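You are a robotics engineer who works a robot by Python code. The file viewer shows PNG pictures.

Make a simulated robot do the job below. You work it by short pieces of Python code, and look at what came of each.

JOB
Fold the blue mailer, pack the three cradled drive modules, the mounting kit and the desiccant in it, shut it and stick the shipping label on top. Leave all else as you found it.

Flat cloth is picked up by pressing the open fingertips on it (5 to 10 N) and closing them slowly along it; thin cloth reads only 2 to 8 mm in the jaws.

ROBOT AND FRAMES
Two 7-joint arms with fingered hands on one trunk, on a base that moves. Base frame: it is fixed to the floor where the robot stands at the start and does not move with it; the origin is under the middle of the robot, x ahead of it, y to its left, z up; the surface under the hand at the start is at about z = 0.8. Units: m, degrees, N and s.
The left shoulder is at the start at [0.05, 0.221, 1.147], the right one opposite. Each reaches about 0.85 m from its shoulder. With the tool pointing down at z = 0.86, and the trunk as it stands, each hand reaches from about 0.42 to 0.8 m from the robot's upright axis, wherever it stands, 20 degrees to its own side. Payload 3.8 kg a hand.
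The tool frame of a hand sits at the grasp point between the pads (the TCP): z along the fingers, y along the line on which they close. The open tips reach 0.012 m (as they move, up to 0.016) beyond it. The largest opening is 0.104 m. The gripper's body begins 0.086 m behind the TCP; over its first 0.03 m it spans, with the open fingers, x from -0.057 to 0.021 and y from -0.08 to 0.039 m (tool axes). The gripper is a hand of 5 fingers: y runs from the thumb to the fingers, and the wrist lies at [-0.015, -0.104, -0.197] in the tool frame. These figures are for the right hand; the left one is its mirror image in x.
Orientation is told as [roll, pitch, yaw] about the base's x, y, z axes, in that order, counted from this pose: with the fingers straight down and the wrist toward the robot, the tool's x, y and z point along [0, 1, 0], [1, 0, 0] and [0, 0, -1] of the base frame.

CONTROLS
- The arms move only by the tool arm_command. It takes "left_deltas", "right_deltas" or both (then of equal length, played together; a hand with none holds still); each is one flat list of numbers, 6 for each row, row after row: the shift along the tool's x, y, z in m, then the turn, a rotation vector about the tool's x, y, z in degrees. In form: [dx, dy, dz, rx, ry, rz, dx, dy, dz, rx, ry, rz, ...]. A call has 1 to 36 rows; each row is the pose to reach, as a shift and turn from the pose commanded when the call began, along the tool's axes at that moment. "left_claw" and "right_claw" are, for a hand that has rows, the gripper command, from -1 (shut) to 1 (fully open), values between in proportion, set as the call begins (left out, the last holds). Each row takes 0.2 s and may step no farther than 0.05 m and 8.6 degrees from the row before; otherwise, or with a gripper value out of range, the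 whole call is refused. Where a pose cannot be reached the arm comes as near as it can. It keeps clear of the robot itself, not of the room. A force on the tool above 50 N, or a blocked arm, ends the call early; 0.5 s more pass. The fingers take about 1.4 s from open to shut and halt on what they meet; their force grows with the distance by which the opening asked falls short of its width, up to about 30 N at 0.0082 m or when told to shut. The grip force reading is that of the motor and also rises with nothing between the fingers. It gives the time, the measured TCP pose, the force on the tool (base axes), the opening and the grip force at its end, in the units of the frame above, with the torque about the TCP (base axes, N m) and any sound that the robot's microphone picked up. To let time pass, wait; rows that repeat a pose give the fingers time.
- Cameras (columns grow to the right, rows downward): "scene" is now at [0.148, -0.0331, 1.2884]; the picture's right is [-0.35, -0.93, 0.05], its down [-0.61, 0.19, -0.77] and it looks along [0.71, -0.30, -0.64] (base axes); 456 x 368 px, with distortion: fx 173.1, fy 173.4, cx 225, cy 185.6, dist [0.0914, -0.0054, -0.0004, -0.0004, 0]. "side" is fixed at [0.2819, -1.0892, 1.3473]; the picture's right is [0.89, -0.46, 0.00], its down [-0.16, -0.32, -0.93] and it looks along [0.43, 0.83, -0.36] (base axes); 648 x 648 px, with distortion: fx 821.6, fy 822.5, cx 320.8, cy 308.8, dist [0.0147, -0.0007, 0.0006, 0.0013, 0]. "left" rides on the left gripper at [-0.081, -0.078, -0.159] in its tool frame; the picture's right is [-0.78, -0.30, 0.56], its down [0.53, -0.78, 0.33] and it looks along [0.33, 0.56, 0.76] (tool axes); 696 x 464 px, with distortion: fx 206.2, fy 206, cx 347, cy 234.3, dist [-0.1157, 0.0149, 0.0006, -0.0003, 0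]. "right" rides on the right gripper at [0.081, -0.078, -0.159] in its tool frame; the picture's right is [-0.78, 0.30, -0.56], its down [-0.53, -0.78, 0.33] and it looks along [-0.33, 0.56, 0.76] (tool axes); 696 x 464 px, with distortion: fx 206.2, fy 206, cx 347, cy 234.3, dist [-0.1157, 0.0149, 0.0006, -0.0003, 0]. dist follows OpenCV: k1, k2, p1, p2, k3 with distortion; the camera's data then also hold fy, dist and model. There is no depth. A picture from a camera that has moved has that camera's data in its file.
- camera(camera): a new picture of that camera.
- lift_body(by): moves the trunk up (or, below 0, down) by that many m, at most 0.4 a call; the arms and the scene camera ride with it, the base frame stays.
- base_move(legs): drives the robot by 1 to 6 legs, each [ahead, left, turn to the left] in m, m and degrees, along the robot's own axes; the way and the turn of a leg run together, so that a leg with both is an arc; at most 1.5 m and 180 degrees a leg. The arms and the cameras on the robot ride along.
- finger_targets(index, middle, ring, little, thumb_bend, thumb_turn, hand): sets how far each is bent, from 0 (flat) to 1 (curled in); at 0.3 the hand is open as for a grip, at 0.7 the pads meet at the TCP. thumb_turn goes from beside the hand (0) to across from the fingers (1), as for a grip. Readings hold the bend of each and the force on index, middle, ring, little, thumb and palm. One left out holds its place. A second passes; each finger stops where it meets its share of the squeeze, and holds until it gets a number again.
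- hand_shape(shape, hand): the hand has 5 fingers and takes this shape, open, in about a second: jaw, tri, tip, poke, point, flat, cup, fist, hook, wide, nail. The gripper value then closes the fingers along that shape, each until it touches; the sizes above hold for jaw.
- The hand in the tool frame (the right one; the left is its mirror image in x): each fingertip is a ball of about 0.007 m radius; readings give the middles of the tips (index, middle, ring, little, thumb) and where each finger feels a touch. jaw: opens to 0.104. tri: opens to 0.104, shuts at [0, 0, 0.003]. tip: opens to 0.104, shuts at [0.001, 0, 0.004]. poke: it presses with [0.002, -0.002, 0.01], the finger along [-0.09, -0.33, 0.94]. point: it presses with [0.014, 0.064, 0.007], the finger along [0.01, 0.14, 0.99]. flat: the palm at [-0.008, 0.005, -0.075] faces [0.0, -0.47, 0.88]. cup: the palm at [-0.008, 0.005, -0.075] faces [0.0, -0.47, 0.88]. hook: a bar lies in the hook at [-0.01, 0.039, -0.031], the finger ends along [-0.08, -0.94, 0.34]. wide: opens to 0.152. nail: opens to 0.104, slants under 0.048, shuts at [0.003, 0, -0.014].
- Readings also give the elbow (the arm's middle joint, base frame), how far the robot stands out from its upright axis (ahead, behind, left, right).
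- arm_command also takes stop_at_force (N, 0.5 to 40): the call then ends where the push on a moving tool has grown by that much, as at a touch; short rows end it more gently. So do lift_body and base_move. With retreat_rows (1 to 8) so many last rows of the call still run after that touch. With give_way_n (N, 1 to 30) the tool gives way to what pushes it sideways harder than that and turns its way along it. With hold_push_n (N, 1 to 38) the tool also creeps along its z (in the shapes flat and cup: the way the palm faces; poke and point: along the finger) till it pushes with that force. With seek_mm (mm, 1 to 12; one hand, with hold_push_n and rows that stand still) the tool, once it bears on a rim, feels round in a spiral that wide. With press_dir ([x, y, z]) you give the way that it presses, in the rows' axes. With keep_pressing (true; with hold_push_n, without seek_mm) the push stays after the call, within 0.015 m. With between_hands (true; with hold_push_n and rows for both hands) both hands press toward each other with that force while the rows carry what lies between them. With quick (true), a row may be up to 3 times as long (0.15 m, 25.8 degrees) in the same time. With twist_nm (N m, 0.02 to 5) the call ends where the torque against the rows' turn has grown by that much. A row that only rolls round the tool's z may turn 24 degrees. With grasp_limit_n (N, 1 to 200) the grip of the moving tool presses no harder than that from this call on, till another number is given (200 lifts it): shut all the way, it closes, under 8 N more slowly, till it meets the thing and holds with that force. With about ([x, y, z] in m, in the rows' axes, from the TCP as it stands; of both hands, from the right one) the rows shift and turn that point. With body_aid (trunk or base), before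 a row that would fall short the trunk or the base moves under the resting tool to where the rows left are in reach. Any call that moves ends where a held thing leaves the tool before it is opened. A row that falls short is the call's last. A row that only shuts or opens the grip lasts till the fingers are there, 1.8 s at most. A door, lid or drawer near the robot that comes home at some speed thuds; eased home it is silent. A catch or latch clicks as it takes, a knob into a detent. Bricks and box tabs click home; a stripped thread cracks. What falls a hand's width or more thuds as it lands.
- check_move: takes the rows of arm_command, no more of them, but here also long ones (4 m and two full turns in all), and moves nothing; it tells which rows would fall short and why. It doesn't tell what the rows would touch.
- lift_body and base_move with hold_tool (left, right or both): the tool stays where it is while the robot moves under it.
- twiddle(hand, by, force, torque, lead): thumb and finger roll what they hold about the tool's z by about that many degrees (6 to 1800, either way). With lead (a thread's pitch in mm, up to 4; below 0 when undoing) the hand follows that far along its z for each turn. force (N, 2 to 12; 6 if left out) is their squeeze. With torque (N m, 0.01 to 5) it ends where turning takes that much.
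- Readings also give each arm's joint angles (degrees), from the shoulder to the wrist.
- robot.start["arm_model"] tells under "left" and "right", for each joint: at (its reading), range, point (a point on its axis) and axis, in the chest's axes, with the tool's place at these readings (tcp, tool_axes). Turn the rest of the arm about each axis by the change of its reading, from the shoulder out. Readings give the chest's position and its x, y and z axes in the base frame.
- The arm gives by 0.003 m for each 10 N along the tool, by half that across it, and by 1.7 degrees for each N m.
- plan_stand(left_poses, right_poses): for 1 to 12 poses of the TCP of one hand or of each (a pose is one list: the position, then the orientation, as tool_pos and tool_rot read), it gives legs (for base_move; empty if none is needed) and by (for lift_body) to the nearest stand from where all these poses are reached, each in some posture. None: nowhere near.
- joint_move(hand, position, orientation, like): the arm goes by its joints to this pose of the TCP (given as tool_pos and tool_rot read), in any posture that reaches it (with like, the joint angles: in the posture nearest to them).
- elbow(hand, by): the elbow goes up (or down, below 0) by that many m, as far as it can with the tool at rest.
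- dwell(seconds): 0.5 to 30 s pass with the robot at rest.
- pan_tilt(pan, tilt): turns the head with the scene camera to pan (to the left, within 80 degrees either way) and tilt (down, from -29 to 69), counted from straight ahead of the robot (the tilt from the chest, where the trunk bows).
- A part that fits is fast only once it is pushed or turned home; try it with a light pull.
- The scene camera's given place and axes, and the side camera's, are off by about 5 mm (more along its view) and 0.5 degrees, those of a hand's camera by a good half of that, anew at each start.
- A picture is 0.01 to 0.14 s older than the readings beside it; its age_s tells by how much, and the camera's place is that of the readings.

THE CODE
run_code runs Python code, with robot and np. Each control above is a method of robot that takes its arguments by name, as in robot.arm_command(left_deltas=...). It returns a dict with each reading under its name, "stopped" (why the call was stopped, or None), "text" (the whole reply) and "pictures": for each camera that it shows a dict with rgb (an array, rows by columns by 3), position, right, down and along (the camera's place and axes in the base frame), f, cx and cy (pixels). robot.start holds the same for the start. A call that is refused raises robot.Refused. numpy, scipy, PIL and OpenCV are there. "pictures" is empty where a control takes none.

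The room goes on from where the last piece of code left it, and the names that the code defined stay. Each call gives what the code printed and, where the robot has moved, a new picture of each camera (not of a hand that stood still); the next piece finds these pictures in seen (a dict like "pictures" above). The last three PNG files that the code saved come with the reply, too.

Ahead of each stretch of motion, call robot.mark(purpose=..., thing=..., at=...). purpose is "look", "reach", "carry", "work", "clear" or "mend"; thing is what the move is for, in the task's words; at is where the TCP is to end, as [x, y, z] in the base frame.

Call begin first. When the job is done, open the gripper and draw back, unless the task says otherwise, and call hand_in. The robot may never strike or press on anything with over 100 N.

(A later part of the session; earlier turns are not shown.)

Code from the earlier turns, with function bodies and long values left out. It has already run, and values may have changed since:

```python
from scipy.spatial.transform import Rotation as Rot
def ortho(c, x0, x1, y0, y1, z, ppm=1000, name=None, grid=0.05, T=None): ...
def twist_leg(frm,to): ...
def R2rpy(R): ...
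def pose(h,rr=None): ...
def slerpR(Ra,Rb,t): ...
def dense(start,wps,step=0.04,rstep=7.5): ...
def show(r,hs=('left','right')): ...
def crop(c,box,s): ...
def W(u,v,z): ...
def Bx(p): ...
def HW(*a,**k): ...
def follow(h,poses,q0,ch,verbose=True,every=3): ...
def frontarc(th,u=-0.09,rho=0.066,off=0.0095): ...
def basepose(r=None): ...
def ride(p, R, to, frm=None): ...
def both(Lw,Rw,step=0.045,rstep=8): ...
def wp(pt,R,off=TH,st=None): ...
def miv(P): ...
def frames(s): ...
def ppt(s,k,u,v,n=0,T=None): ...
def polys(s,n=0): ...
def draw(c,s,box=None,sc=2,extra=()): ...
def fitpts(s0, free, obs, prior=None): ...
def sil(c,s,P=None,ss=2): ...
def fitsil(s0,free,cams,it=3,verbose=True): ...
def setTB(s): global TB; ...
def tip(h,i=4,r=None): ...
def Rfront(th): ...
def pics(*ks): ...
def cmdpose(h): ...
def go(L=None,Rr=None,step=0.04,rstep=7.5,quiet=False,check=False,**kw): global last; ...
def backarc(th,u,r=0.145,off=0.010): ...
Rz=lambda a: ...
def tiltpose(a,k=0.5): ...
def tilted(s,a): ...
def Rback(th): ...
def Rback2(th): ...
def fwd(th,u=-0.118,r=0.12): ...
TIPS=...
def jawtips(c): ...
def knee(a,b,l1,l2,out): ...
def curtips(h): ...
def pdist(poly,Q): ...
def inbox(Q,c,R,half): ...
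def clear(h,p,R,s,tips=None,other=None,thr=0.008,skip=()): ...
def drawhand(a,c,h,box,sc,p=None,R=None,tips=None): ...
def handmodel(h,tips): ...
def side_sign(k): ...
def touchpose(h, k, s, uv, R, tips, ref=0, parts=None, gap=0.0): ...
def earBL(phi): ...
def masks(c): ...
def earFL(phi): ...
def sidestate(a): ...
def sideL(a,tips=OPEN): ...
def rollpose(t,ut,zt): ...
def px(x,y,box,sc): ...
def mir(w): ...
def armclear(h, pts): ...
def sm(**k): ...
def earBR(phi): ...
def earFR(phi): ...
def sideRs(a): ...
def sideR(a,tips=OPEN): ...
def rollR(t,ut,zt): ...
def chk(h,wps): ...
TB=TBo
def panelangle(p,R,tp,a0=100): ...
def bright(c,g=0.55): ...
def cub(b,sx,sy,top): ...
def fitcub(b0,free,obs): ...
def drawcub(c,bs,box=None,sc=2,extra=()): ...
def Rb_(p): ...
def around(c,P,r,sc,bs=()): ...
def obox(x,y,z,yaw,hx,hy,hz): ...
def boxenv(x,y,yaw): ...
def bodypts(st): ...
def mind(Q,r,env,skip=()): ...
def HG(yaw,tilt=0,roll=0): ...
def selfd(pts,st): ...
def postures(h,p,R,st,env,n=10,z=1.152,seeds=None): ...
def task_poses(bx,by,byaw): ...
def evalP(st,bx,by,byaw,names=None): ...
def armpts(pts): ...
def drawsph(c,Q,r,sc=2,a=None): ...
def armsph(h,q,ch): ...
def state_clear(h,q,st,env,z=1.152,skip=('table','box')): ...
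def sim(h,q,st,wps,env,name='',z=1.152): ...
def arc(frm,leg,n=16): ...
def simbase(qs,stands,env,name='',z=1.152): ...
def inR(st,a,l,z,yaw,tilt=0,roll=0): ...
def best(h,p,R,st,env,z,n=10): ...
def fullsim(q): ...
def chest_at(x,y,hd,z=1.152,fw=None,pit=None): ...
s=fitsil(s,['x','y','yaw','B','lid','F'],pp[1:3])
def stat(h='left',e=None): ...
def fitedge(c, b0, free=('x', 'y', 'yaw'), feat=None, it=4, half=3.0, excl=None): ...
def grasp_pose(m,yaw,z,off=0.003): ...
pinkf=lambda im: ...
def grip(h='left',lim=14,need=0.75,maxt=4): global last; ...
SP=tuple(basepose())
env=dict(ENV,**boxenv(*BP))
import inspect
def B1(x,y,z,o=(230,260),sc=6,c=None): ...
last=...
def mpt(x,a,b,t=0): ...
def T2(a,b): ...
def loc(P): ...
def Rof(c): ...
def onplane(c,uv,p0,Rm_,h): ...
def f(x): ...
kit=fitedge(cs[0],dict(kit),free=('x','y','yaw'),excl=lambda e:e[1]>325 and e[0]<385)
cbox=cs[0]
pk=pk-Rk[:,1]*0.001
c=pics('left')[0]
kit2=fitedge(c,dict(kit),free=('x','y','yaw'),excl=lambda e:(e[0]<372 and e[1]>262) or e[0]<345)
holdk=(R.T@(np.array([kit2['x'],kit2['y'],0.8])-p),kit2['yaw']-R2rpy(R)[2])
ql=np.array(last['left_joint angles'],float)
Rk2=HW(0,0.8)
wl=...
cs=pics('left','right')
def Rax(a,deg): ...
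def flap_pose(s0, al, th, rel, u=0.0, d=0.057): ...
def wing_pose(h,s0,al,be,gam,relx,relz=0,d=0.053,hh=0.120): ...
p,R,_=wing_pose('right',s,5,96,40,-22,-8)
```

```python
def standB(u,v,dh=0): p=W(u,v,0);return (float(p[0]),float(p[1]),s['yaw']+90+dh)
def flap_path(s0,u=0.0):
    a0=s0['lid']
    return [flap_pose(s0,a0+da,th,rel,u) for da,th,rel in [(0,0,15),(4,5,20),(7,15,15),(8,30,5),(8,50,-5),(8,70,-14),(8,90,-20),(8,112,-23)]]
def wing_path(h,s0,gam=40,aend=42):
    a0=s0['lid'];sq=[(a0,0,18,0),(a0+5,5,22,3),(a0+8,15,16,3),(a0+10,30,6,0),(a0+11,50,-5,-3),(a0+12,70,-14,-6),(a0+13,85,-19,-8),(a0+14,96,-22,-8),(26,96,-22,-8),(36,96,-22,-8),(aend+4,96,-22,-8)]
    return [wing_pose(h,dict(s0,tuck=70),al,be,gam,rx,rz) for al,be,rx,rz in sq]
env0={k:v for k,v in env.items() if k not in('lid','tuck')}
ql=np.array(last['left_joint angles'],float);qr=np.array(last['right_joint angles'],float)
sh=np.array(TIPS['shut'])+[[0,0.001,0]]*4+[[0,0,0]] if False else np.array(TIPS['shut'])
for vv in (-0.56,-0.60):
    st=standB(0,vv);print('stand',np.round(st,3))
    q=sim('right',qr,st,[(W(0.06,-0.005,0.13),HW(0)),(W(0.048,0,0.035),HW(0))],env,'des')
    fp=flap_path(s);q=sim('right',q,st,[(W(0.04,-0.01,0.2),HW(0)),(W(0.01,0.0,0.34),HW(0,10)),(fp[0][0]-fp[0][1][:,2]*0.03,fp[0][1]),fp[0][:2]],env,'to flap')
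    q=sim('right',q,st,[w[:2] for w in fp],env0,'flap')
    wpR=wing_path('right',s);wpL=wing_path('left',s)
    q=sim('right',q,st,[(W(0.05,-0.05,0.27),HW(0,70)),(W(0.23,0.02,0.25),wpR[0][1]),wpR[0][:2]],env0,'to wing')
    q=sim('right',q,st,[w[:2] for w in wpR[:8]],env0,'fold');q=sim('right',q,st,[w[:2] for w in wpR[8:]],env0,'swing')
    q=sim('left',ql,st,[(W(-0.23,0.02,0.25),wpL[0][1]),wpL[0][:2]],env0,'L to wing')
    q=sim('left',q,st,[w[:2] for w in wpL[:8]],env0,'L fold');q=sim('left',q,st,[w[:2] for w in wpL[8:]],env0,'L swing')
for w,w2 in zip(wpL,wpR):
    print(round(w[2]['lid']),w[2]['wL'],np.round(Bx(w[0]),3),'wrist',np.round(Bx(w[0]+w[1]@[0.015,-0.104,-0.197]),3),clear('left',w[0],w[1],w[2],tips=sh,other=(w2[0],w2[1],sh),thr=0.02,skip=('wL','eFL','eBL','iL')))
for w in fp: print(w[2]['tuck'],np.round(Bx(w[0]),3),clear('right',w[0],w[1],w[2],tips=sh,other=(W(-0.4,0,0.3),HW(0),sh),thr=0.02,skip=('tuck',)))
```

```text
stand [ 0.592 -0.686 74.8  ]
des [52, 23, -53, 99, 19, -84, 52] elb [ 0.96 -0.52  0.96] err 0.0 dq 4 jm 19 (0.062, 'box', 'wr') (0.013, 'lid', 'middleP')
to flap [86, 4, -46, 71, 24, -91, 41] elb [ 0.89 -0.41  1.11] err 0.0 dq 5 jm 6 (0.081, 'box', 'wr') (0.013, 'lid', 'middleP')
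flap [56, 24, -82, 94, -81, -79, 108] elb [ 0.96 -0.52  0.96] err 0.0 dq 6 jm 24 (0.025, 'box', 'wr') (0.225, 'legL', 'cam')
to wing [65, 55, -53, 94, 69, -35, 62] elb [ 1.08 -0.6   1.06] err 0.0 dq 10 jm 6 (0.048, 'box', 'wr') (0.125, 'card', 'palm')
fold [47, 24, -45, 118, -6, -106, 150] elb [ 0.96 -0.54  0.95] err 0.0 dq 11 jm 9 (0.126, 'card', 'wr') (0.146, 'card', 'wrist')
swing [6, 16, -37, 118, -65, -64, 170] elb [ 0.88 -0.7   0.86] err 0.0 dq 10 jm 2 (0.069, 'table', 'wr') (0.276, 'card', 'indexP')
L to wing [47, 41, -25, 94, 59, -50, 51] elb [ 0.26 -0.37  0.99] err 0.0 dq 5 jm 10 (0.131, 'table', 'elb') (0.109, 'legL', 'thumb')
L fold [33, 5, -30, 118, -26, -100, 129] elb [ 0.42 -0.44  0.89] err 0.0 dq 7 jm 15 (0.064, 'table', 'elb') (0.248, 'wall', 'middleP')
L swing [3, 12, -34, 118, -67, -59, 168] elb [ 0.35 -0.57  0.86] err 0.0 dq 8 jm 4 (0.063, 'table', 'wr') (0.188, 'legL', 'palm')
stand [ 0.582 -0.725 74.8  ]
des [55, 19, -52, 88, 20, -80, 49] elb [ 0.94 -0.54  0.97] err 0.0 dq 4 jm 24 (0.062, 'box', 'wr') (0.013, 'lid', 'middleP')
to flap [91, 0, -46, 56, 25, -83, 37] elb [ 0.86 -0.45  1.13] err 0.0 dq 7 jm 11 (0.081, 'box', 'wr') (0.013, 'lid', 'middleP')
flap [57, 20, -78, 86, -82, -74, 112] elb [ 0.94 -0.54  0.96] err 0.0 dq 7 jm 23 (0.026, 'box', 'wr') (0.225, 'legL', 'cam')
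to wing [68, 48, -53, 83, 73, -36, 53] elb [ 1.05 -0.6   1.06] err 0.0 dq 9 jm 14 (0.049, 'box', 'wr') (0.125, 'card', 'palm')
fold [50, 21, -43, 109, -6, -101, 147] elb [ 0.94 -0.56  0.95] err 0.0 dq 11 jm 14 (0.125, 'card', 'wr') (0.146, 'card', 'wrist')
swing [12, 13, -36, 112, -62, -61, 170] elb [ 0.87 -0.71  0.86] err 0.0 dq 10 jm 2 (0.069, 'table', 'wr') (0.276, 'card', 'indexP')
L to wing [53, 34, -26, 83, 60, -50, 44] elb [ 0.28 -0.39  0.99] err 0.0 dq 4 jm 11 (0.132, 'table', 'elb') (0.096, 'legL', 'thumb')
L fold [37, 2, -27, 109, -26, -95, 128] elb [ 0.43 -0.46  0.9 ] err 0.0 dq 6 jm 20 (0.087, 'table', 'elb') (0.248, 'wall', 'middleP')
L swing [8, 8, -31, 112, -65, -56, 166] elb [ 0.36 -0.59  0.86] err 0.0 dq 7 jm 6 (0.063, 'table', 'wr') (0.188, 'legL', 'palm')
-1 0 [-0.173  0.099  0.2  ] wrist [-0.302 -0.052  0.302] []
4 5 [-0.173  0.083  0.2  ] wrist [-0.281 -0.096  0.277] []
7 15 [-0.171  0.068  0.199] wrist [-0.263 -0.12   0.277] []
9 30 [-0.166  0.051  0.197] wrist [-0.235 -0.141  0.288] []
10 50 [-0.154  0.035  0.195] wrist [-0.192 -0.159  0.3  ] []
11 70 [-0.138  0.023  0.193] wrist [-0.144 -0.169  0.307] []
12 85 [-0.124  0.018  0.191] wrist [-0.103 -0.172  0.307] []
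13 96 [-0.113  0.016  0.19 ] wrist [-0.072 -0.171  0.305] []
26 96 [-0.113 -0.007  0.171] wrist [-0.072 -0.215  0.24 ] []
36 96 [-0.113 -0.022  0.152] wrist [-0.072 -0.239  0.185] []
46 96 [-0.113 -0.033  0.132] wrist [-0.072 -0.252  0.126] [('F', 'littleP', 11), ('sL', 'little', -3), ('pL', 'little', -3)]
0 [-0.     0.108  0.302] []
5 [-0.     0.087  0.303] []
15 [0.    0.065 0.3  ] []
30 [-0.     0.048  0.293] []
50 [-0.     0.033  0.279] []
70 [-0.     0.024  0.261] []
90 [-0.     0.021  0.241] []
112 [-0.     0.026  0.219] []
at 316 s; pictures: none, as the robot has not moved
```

```python
def wing_path(h,s0,gam=40,aend=42,slip=0,rx=-24,rz=-10,d=0.052,hh=0.123):
    a0=s0['lid'];sq=[(a0,0,18,0,0),(a0+4,5,22,3,0),(a0+5,15,16,3,0),(a0+5,30,6,0,0),(a0+5,50,-6,0.3*rz,0),(a0+5,70,0.65*rx,0.6*rz,0),(a0+5,85,0.9*rx,0.9*rz,0),(a0+6,96,rx,rz,0),(18,96,rx,rz,0.33),(30,96,rx,rz,0.66),(aend,96,rx,rz,1)]
    return [wing_pose(h,dict(s0,tuck=70),al,be,gam+slip*t,rx_,rz_,d,hh) for al,be,rx_,rz_,t in sq]
st=standB(0,-0.58)
for gam,slip in [(40,0),(40,15),(50,10),(55,10),(60,0),(65,0)]:
    print('gam',gam,slip)
    wpR=wing_path('right',s,gam,44,slip);wpL=wing_path('left',s,gam,44,slip)
    q=sim('left',ql,st,[(W(-0.23,0.02,0.25),wpL[0][1]),wpL[0][:2]],env0,'L to wing')
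    q=sim('left',q,st,[w[:2] for w in wpL[:8]],env0,'L fold');q=sim('left',q,st,[w[:2] for w in wpL[8:]],env0,'L swing')
    for i in (0,4,7,10):
        w,w2=wpL[i],wpR[i]
        print('  ',round(w[2]['lid']),w[2]['wL'],np.round(Bx(w[0]),3),'wrist',np.round(Bx(w[0]+w[1]@[0.015,-0.104,-0.197]),3),clear('left',w[0],w[1],w[2],tips=sh,other=(w2[0],w2[1],sh),thr=0.025,skip=('wL','eFL','eBL','iL')))
```

```text
gam 40 0
L to wing [51, 37, -25, 89, 59, -51, 48] elb [ 0.27 -0.38  0.99] err 0.0 dq 4 jm 10 (0.13, 'table', 'elb') (0.101, 'legL', 'thumb')
L fold [47, 8, -30, 107, -10, -107, 132] elb [ 0.42 -0.4   0.94] err 0.0 dq 6 jm 8 (0.08, 'table', 'elb') (0.248, 'wall', 'middleP')
L swing [10, 17, -36, 118, -56, -64, 166] elb [ 0.33 -0.55  0.86] err 0.0 dq 7 jm 6 (0.075, 'table', 'elb') (0.191, 'legL', 'palm')
   -1 0 [-0.172  0.099  0.203] wrist [-0.301 -0.052  0.305] []
   4 50 [-0.153  0.048  0.203] wrist [-0.195 -0.132  0.329] []
   5 96 [-0.114  0.033  0.202] wrist [-0.08  -0.135  0.345] [('tuck', 'thumbB', 20)]
   44 96 [-0.114 -0.032  0.139] wrist [-0.08  -0.253  0.144] [('F', 'littleP', 14), ('sL', 'little', 4), ('pL', 'little', 4), ('tuck', 'thumbB', 20)]
gam 40 15
L to wing [51, 37, -25, 89, 59, -51, 48] elb [ 0.27 -0.38  0.99] err 0.0 dq 4 jm 10 (0.13, 'table', 'elb') (0.101, 'legL', 'thumb')
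L fold [47, 8, -30, 107, -10, -107, 132] elb [ 0.42 -0.4   0.94] err 0.0 dq 6 jm 8 (0.08, 'table', 'elb') (0.248, 'wall', 'middleP')
L swing [19, 21, -38, 123, -33, -80, 154] elb [ 0.32 -0.5   0.88] err 0.0 dq 4 jm 10 (0.075, 'table', 'elb') (0.195, 'legL', 'palm')
   -1 0 [-0.172  0.099  0.203] wrist [-0.301 -0.052  0.305] []
   4 50 [-0.153  0.048  0.203] wrist [-0.195 -0.132  0.329] []
   5 96 [-0.114  0.033  0.202] wrist [-0.08  -0.135  0.345] [('tuck', 'thumbB', 20)]
   44 96 [-0.114 -0.032  0.14 ] wrist [-0.085 -0.245  0.202] [('F', 'littleP', 19), ('sL', 'little', 11), ('pL', 'little', 11), ('tuck', 'thumbB', 5)]
gam 50 10
L to wing [54, 37, -28, 89, 53, -57, 47] elb [ 0.28 -0.37  1.  ] err 0.0 dq 4 jm 10 (0.136, 'table', 'elb') (0.101, 'legL', 'thumb')
L fold [62, 19, -41, 100, 16, -113, 144] elb [ 0.38 -0.35  1.  ] err 0.0 dq 11 jm 2 (0.101, 'table', 'elb') (0.248, 'wall', 'ring')
L swing [30, 29, -46, 124, -21, -90, 160] elb [ 0.3  -0.45  0.91] err 0.0 dq 6 jm 3 (0.081, 'table', 'elb') (0.198, 'legL', 'palm')
   -1 0 [-0.172  0.099  0.203] wrist [-0.283 -0.05   0.326] []
   4 50 [-0.153  0.048  0.204] wrist [-0.179 -0.113  0.356] []
   5 96 [-0.114  0.034  0.202] wrist [-0.083 -0.108  0.373] [('tuck', 'thumbB', 10)]
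   44 96 [-0.114 -0.032  0.14 ] wrist [-0.087 -0.238  0.221] [('F', 'little', 21), ('sL', 'little', 14), ('pL', 'little', 14), ('tuck', 'thumbB', -1)]
gam 55 10
L to wing [56, 36, -29, 89, 50, -60, 45] elb [ 0.28 -0.36  1.  ] err 0.0 dq 4 jm 10 (0.138, 'table', 'elb') (0.101, 'legL', 'thumb')
L fold [70, 23, -48, 96, 29, -113, 149] elb [ 0.36 -0.33  1.03] err 0.0 dq 8 jm 2 (0.111, 'table', 'elb') (0.248, 'wall', 'ring')
L swing [37, 32, -49, 124, -11, -94, 162] elb [ 0.29 -0.43  0.93] err 0.0 dq 6 jm 2 (0.09, 'table', 'elb') (0.201, 'legL', 'palm')
   -1 0 [-0.172  0.099  0.203] wrist [-0.273 -0.049  0.335] []
   4 50 [-0.153  0.048  0.204] wrist [-0.17  -0.102  0.368] []
   5 96 [-0.114  0.034  0.203] wrist [-0.085 -0.092  0.385] [('tuck', 'thumbB', 5)]
   44 96 [-0.114 -0.032  0.14 ] wrist [-0.088 -0.231  0.239] [('F', 'little', 23), ('sL', 'little', 17), ('pL', 'little', 16), ('tuck', 'thumbB', -6)]
gam 60 0
L to wing [58, 35, -30, 90, 47, -63, 44] elb [ 0.29 -0.36  1.01] err 0.0 dq 3 jm 10 (0.141, 'table', 'elb') (0.101, 'legL', 'thumb')
L fold [76, 24, -53, 91, 38, -113, 151] elb [ 0.36 -0.32  1.06] err 0.0 dq 8 jm 2 (0.12, 'table', 'elb') (0.248, 'wall', 'ring')
L swing [35, 33, -51, 124, -17, -91, 165] elb [ 0.29 -0.43  0.93] err 0.0 dq 6 jm 2 (0.095, 'table', 'elb') (0.198, 'legL', 'palm')
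   -1 0 [-0.171  0.099  0.203] wrist [-0.262 -0.049  0.344] []
   4 50 [-0.153  0.049  0.204] wrist [-0.16  -0.091  0.378] []
   5 96 [-0.114  0.034  0.203] wrist [-0.087 -0.076  0.395] [('tuck', 'thumbB', -1)]
   44 96 [-0.114 -0.032  0.14 ] wrist [-0.087 -0.238  0.221] [('F', 'little', 21), ('sL', 'little', 14), ('pL', 'little', 14), ('tuck', 'thumbB', -1)]
gam 65 0
L to wing [60, 35, -32, 90, 44, -65, 43] elb [ 0.29 -0.36  1.01] err 0.0 dq 4 jm 10 (0.144, 'table', 'elb') (0.101, 'legL', 'thumb')
L fold [81, 24, -57, 86, 46, -113, 151] elb [ 0.37 -0.31  1.08] err 0.0 dq 6 jm 2 (0.126, 'table', 'elb') (0.248, 'wall', 'ring')
L swing [40, 34, -52, 124, -9, -95, 165] elb [ 0.29 -0.41  0.94] err 0.0 dq 6 jm 2 (0.1, 'table', 'elb') (0.201, 'legL', 'palm')
   -1 0 [-0.171  0.099  0.204] wrist [-0.25  -0.048  0.351] []
   4 50 [-0.152  0.049  0.204] wrist [-0.15  -0.078  0.387] []
   5 96 [-0.114  0.034  0.203] wrist [-0.088 -0.058  0.404] [('tuck', 'thumbB', -6)]
   44 96 [-0.114 -0.032  0.14 ] wrist [-0.088 -0.231  0.239] [('F', 'little', 23), ('sL', 'little', 17), ('pL', 'little', 16), ('tuck', 'thumbB', -6)]
at 316 s; pictures: none, as the robot has not moved
```

```python
p,R=cmdpose('left')
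robot.mark(purpose="clear",thing="mounting kit",at=[float(v) for v in W(-0.04,-0.004,0.135)])
go(L=[(p,R)]*4,left_claw=0.34)
go(L=[(p+[0,0,0.025],R,0.012),(W(-0.04,-0.004,0.135),HW(0,-6),0.04)])
cs=pics('left','right','scene')
crop(bright(cs[0],0.7),(250,130,600,420),3).save('/tmp/a.png')
crop(bright(cs[1],0.7),(245,70,365,200),7.5).save('/tmp/b.png')
ST2=standB(0,-0.58);print(ST2,basepose(),twist_leg(SP,ST2));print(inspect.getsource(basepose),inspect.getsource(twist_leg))
ql=np.array(last['left_joint angles'],float);qr=np.array(last['right_joint angles'],float)
simbase({'left':ql,'right':qr},[SP,ST2],env,'to close')
```

```text
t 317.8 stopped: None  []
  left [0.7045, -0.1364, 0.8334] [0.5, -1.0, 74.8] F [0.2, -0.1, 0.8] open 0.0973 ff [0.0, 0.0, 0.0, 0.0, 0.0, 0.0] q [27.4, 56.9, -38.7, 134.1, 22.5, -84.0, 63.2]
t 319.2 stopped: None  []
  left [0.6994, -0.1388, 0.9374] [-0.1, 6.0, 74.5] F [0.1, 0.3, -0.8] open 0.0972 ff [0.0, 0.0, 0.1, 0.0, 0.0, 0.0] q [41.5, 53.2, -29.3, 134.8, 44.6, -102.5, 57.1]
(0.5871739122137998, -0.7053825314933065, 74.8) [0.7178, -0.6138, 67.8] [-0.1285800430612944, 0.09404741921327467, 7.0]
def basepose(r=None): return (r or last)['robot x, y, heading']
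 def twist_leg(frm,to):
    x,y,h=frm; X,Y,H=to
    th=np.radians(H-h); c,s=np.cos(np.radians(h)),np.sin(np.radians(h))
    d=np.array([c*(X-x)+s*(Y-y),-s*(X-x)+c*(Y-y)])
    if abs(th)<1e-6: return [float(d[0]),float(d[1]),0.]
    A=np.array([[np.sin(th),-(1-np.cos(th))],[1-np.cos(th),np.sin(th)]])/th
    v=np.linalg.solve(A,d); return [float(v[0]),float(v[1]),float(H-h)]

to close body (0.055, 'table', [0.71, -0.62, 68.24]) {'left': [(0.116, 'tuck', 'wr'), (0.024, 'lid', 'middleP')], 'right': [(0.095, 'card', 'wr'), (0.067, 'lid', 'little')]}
at 319 s; pictures: scene, left, side, a.png, b.png
```

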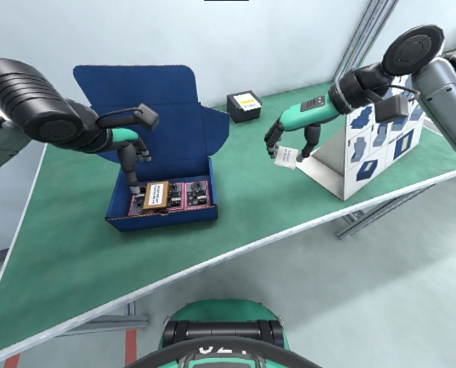

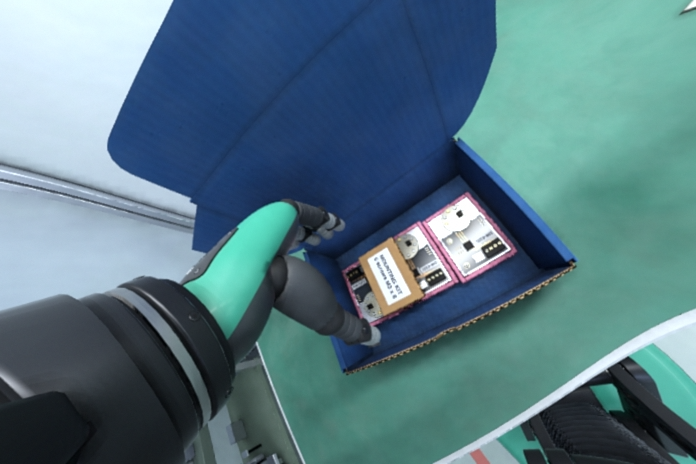

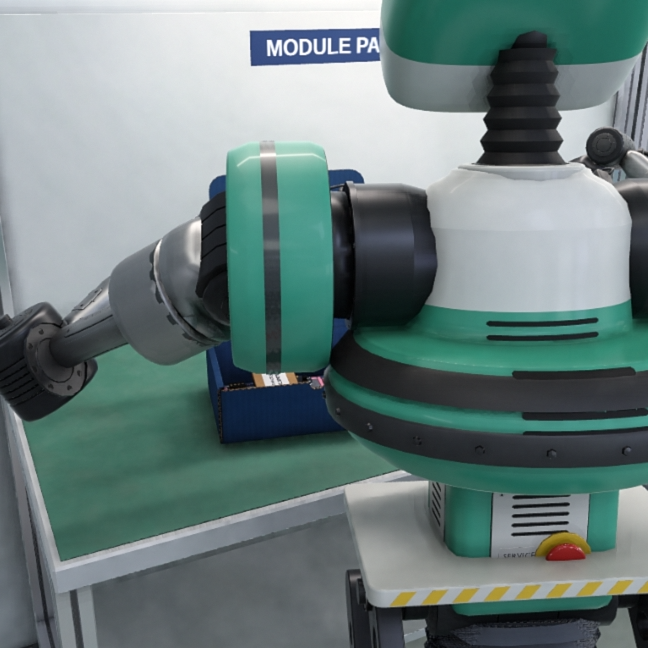

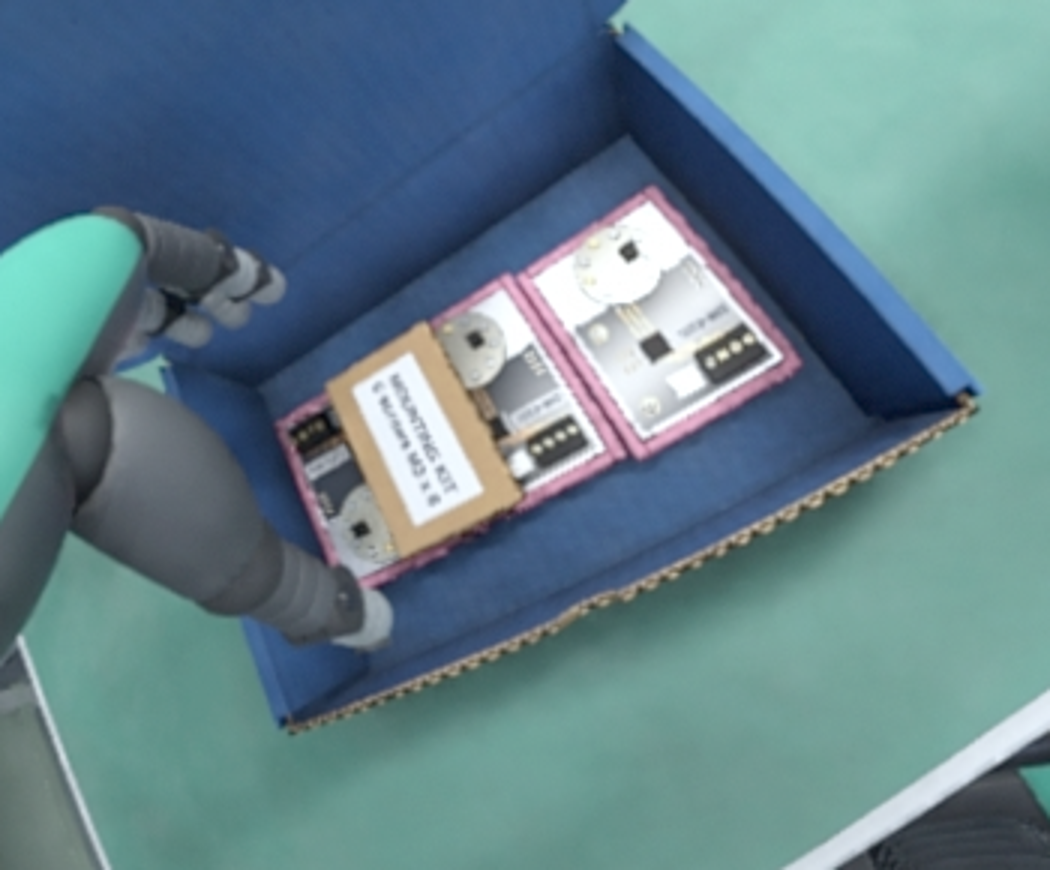

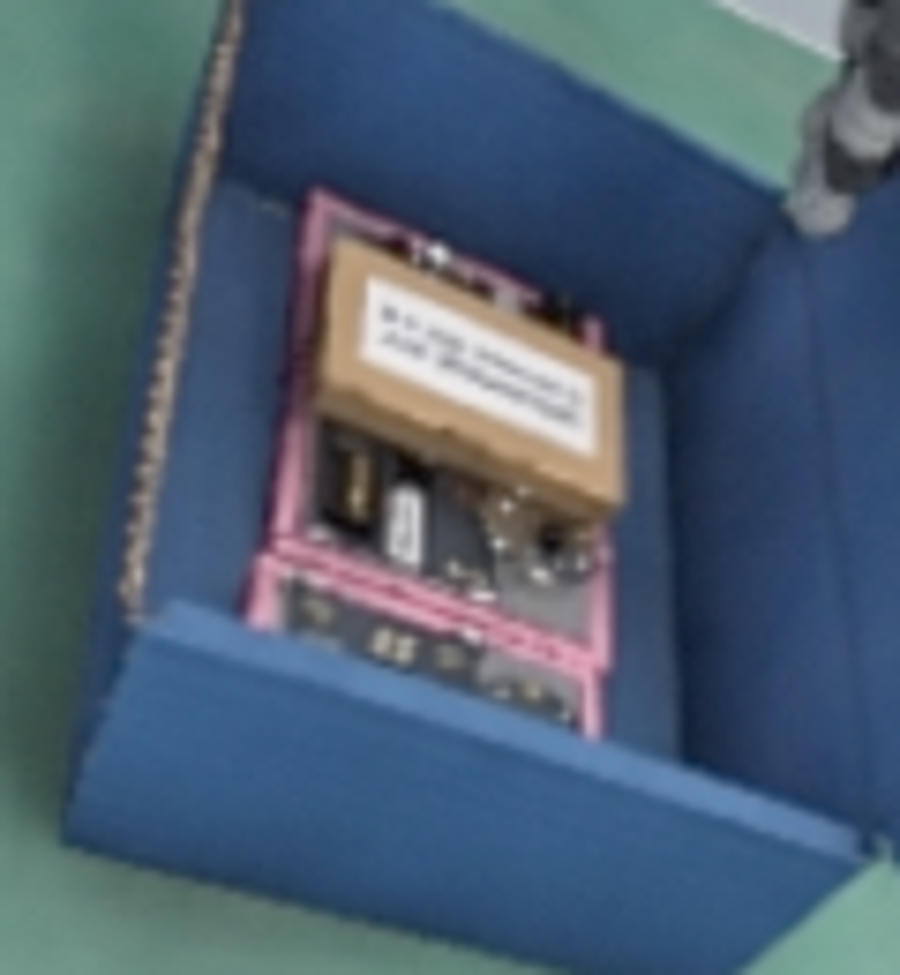

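```python
o_=(250,130);c=cs[0];cA=cs
print('m1 right top',B1(655,185,0.017,o_,3,c),B1(800,360,0.017,o_,3,c),'wall foot',B1(630,135,0.003,o_,3,c),B1(866,416,0.003,o_,3,c))
robot.mark(purpose="carry",thing="desiccant",at=[float(v) for v in W(0.16,-0.11,0.16)])
last=robot.base_move(legs=[twist_leg(basepose(),ST2)]);show(last);print(basepose())
for h in ('left','right'): print(h,np.round(Bx(pose(h)[0]),3))
cs=pics('left','right','scene')
draw(bright(cs[0]),s,None,1.6).save('/tmp/a.png');draw(bright(cs[1]),s,None,1.6).save('/tmp/b.png');draw(bright(cs[2]),s,(120,60,340,240),5).save('/tmp/c.png')
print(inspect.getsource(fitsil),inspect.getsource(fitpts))
```

```text
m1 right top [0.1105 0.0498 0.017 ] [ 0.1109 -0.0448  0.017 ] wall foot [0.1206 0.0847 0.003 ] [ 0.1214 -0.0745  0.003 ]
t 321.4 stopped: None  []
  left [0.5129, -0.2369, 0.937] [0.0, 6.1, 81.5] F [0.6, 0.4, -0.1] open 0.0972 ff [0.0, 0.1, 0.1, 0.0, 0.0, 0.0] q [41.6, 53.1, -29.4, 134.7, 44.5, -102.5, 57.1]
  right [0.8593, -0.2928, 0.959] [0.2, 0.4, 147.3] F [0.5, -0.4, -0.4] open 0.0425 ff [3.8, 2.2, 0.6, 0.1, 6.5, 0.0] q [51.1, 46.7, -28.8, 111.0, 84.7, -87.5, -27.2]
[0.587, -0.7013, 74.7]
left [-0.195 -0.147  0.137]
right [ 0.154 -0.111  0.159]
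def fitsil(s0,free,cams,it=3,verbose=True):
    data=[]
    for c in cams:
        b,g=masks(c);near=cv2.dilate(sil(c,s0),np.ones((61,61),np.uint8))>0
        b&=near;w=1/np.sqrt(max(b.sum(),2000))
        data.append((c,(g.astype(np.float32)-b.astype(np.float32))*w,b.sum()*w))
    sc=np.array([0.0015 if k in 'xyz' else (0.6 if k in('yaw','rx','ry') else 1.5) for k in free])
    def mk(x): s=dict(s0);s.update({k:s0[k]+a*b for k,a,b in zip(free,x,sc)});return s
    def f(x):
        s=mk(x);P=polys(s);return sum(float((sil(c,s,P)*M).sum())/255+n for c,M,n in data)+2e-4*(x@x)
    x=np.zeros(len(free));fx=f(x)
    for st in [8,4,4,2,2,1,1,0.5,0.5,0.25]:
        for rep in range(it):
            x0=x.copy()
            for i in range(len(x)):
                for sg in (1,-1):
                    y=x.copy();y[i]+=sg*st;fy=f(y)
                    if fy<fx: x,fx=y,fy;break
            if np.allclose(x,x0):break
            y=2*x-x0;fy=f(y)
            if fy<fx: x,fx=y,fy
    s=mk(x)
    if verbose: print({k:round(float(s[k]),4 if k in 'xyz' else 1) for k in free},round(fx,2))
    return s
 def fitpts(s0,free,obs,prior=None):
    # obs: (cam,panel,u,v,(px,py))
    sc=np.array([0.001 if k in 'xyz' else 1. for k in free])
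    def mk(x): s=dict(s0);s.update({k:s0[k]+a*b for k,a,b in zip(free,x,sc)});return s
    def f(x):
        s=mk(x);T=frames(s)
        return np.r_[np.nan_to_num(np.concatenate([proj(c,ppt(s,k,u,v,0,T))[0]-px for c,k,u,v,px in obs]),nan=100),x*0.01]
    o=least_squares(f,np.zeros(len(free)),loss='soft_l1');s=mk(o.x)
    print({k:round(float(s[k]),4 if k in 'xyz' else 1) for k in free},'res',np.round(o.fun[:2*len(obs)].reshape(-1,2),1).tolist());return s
at 321 s; pictures: scene, right, left, side, a.png, b.png, c.png
```

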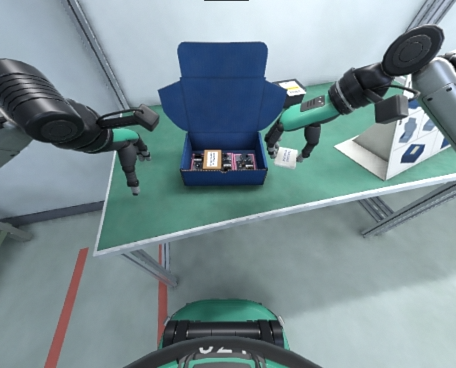

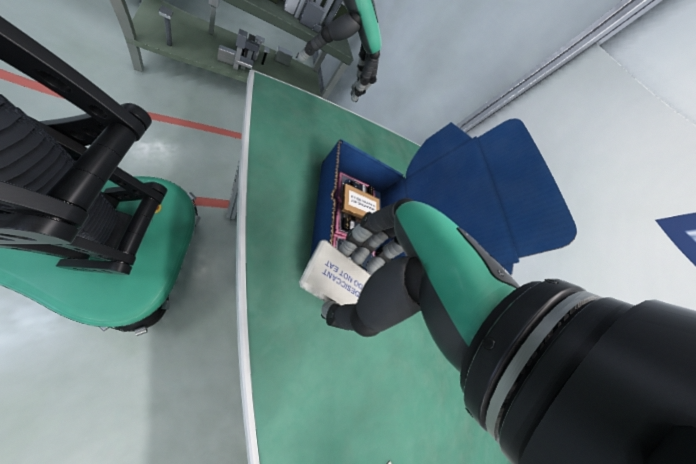

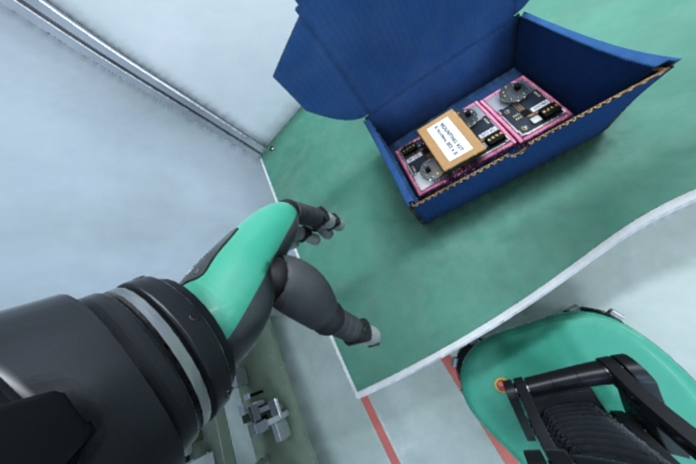

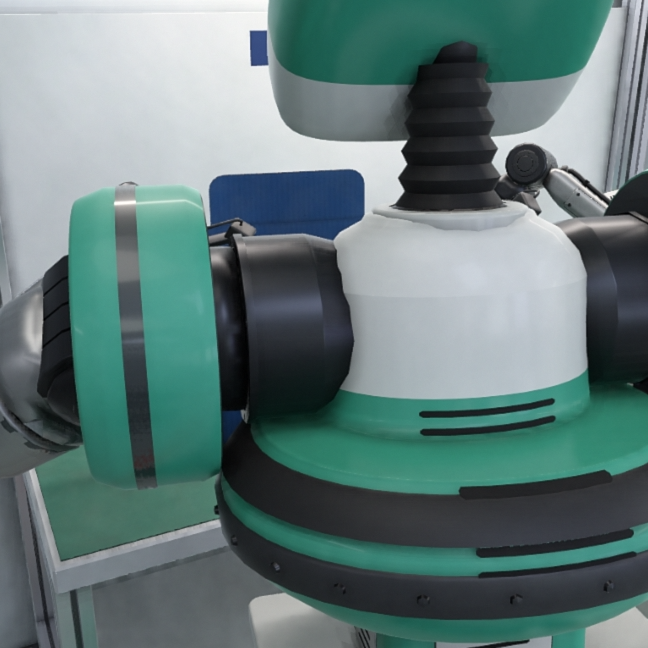

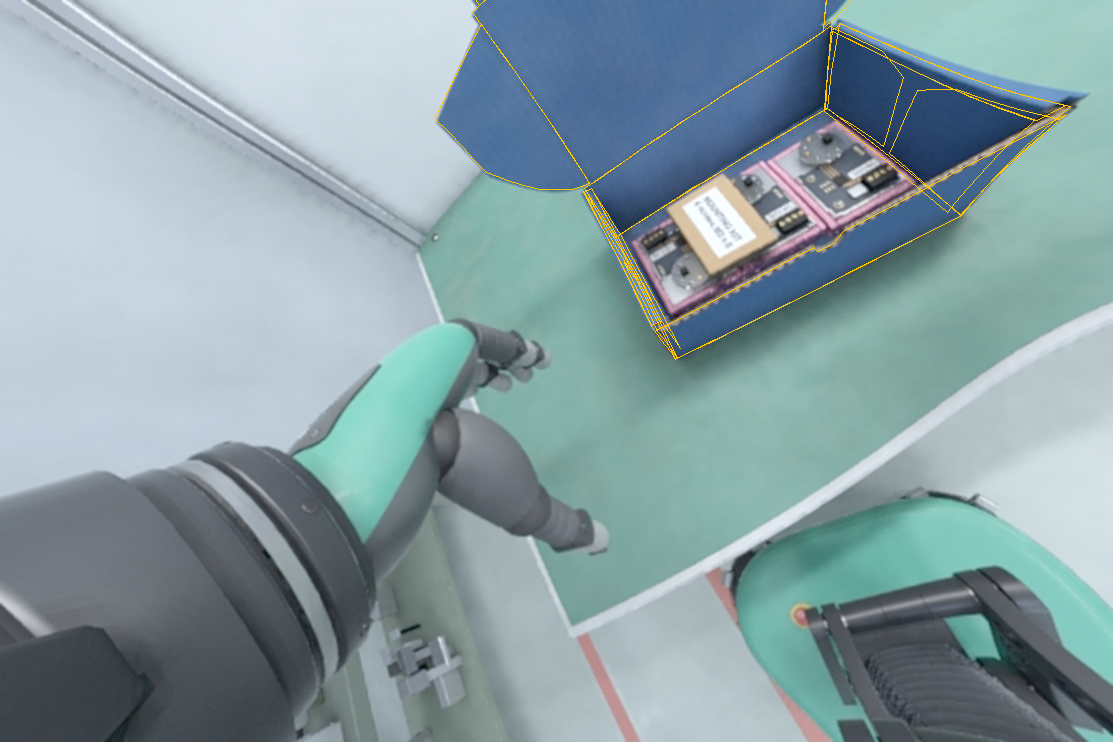

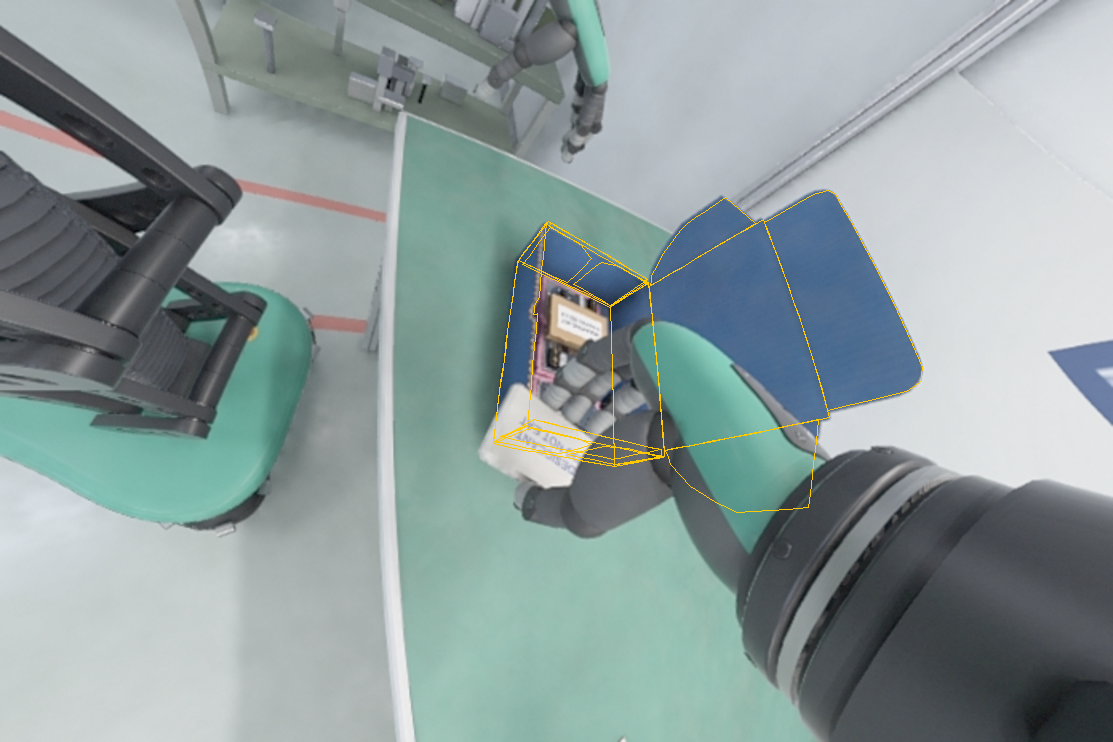

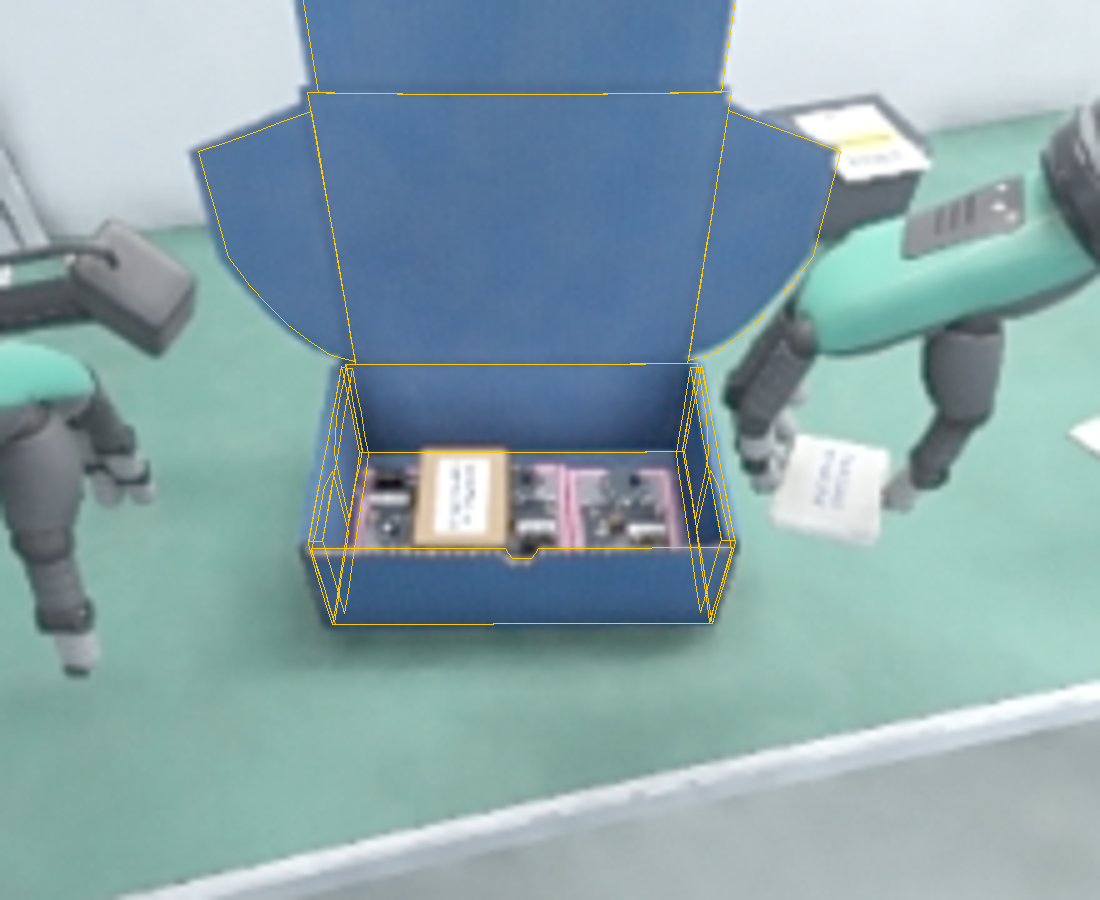

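```python
SP=tuple(basepose());ZH=1.152
ql=np.array(last['left_joint angles'],float);qr=np.array(last['right_joint angles'],float)
wpL=wing_path('left',s,38,44,8);pL,RL,_=wpL[0]
wl=[(W(-0.235,-0.02,0.21),slerpR(pose('left')[1],RL,0.55)),(pL-RL[:,2]*0.07,RL)]
Rd=HW(0,0.5)
wr=[(W(0.075,-0.02,0.128),HW(22)),(W(0.05,0.002,0.095),Rd,0.025),(W(0.048,0.005,0.048),Rd,0.016)]
sim('left',ql,SP,wl,env,'L');sim('right',qr,SP,wr,env,'R')
for p_,R_ in dense(cmdpose('right'),wr+[(W(0.048,0.005,0.035),Rd)],0.02,5): 
    o=clear('right',p_,R_,s,thr=0.012,other=(*wl[-1],curtips('left')))
    if o: print(np.round(Bx(p_),3),o)
robot.mark(purpose="carry",thing="desiccant",at=[float(v) for v in W(0.048,0.005,0.035)])
go(L=wl,Rr=wr,step=0.03,rstep=7,left_claw=-0.3)
if last['stopped'] is None: go(Rr=[(W(0.048,0.005,0.030),Rd)],step=0.003,stop_at_force=1.5)
p,R=pose('right');print(np.round(Bx(p),4),last['right_touch']);stat('right');stat('left')
cs=pics('left','right','scene')
crop(bright(cs[1],0.7),(200,150,480,400),3.6).save('/tmp/a.png')
```

```text
L [46, 34, -8, 92, 61, -63, 41] elb [ 0.28 -0.38  0.97] err 0.0 dq 4 jm 11 (0.117, 'table', 'elb') (0.037, 'lid', 'index')
R [54, 21, -51, 95, 19, -84, 50] elb [ 0.95 -0.53  0.96] err 0.0 dq 4 jm 25 (0.075, 'box', 'wr') (0.007, 'lid', 'middleP')
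t 324.8 stopped: None  []
  left [0.5413, -0.0069, 1.0456] [-52.3, -6.0, 89.0] F [-0.6, 0.1, -0.6] open 0.0531 ff [0.1, 0.0, 0.0, 0.0, 0.0, 0.1] q [47.4, 36.4, -9.1, 91.4, 62.7, -62.3, 41.6]
  right [0.7848, -0.1539, 0.849] [0.3, -0.5, 74.7] F [0.3, 0.3, 0.1] open 0.0425 ff [3.7, 2.4, 0.3, 0.0, 6.4, 0.0] q [54.1, 19.7, -50.8, 94.5, 19.0, -84.4, 49.2]
t 325.9 stopped: stopped in row 3 (right hand): the force on the tool changed by as much as was asked; the commanded pose now lies on the row's line, as far along as the tool got  []
  right [0.7859, -0.1547, 0.8459] [0.2, -0.6, 74.7] F [0.0, 1.1, 0.6] open 0.0426 ff [3.5, 2.5, 0.7, 0.0, 6.6, 0.0] q [53.7, 19.8, -50.9, 94.4, 18.7, -84.0, 49.2]
[0.0474 0.0035 0.0459] [[0.0062, 0.021, 0.004], [-0.0112, 0.0216, 0.0035], [-0.0267, 0.0199, 0.0036], None, [0.0001, -0.0294, 0.0031]]
  elbow [0.9461, -0.5264, 0.9586] arm 0.072 box wr hand 0.025 lid middleP chest z 1.1488
  elbow [0.2718, -0.386, 0.9749] arm 0.122 table elb hand 0.034 lid index chest z 1.1488
at 326 s; pictures: scene, right, left, side, a.png
```

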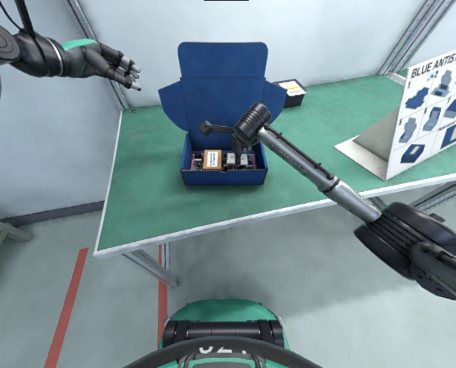

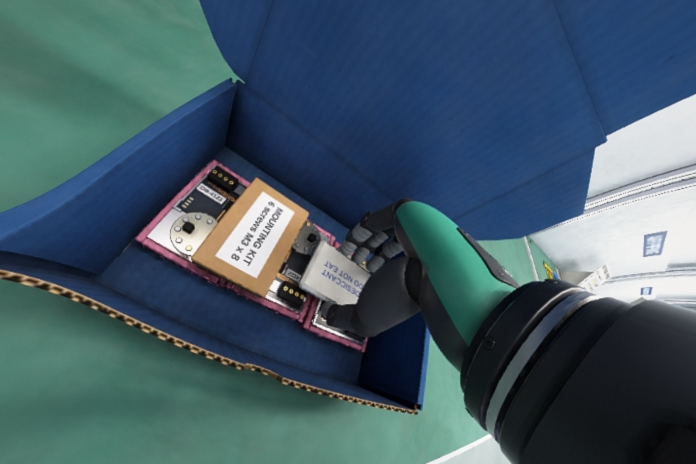

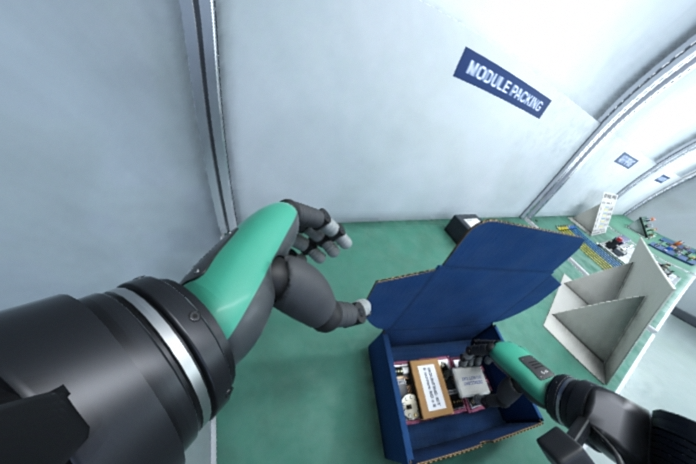

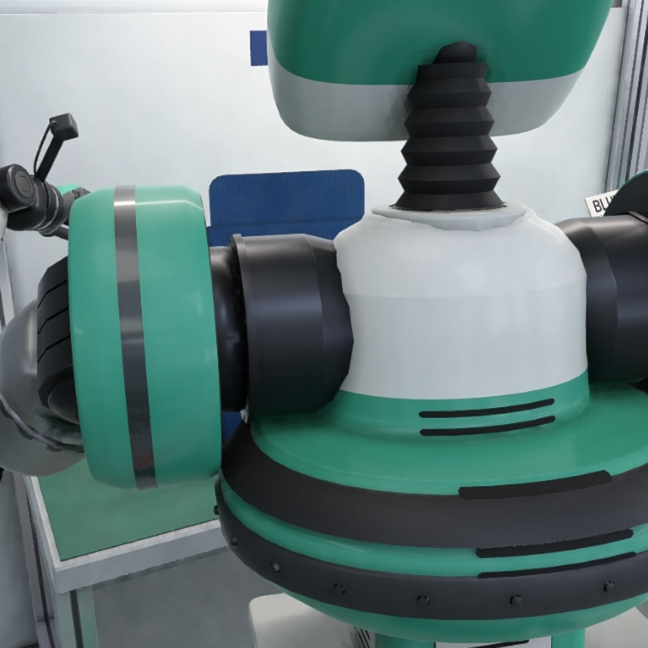

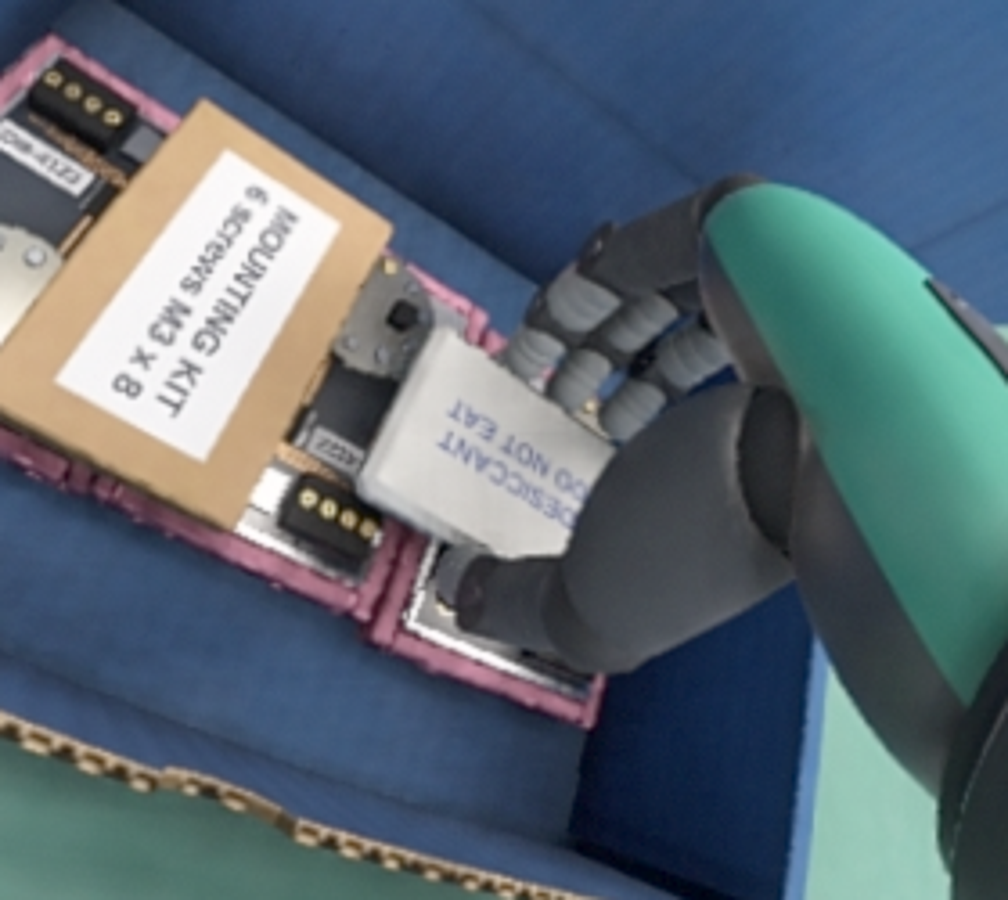

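```python
go(Rr=[(W(0.0475,0.004,0.030),Rd)],step=0.003,stop_at_force=2.5)
p,R=pose('right');print(np.round(Bx(p),4),last['right_touch'])
cs=pics('left','right','scene')
crop(bright(cs[1],0.7),(200,150,480,400),3.6).save('/tmp/a.png')
draw(bright(cs[0]),s,(340,200,620,464),3.6).save('/tmp/b.png')
```

```text
t 327.3 stopped: stopped in row 4 (right hand): the force on the tool changed by as much as was asked; the commanded pose now lies on the row's line, as far along as the tool got  []
  right [0.7855, -0.1539, 0.8417] [0.2, -0.6, 74.7] F [0.2, -0.2, 0.9] open 0.0428 ff [3.6, 2.2, 0.9, 0.0, 6.9, 0.0] q [53.4, 19.7, -51.0, 94.1, 18.4, -83.5, 49.3]
[0.0468 0.0042 0.0417] [[0.0058, 0.0208, 0.0041], [-0.0105, 0.0198, 0.0035], [-0.0269, 0.0191, 0.0002], None, [0.0002, -0.0288, 0.0038]]
at 327 s; pictures: scene, right, side, a.png, b.png
```

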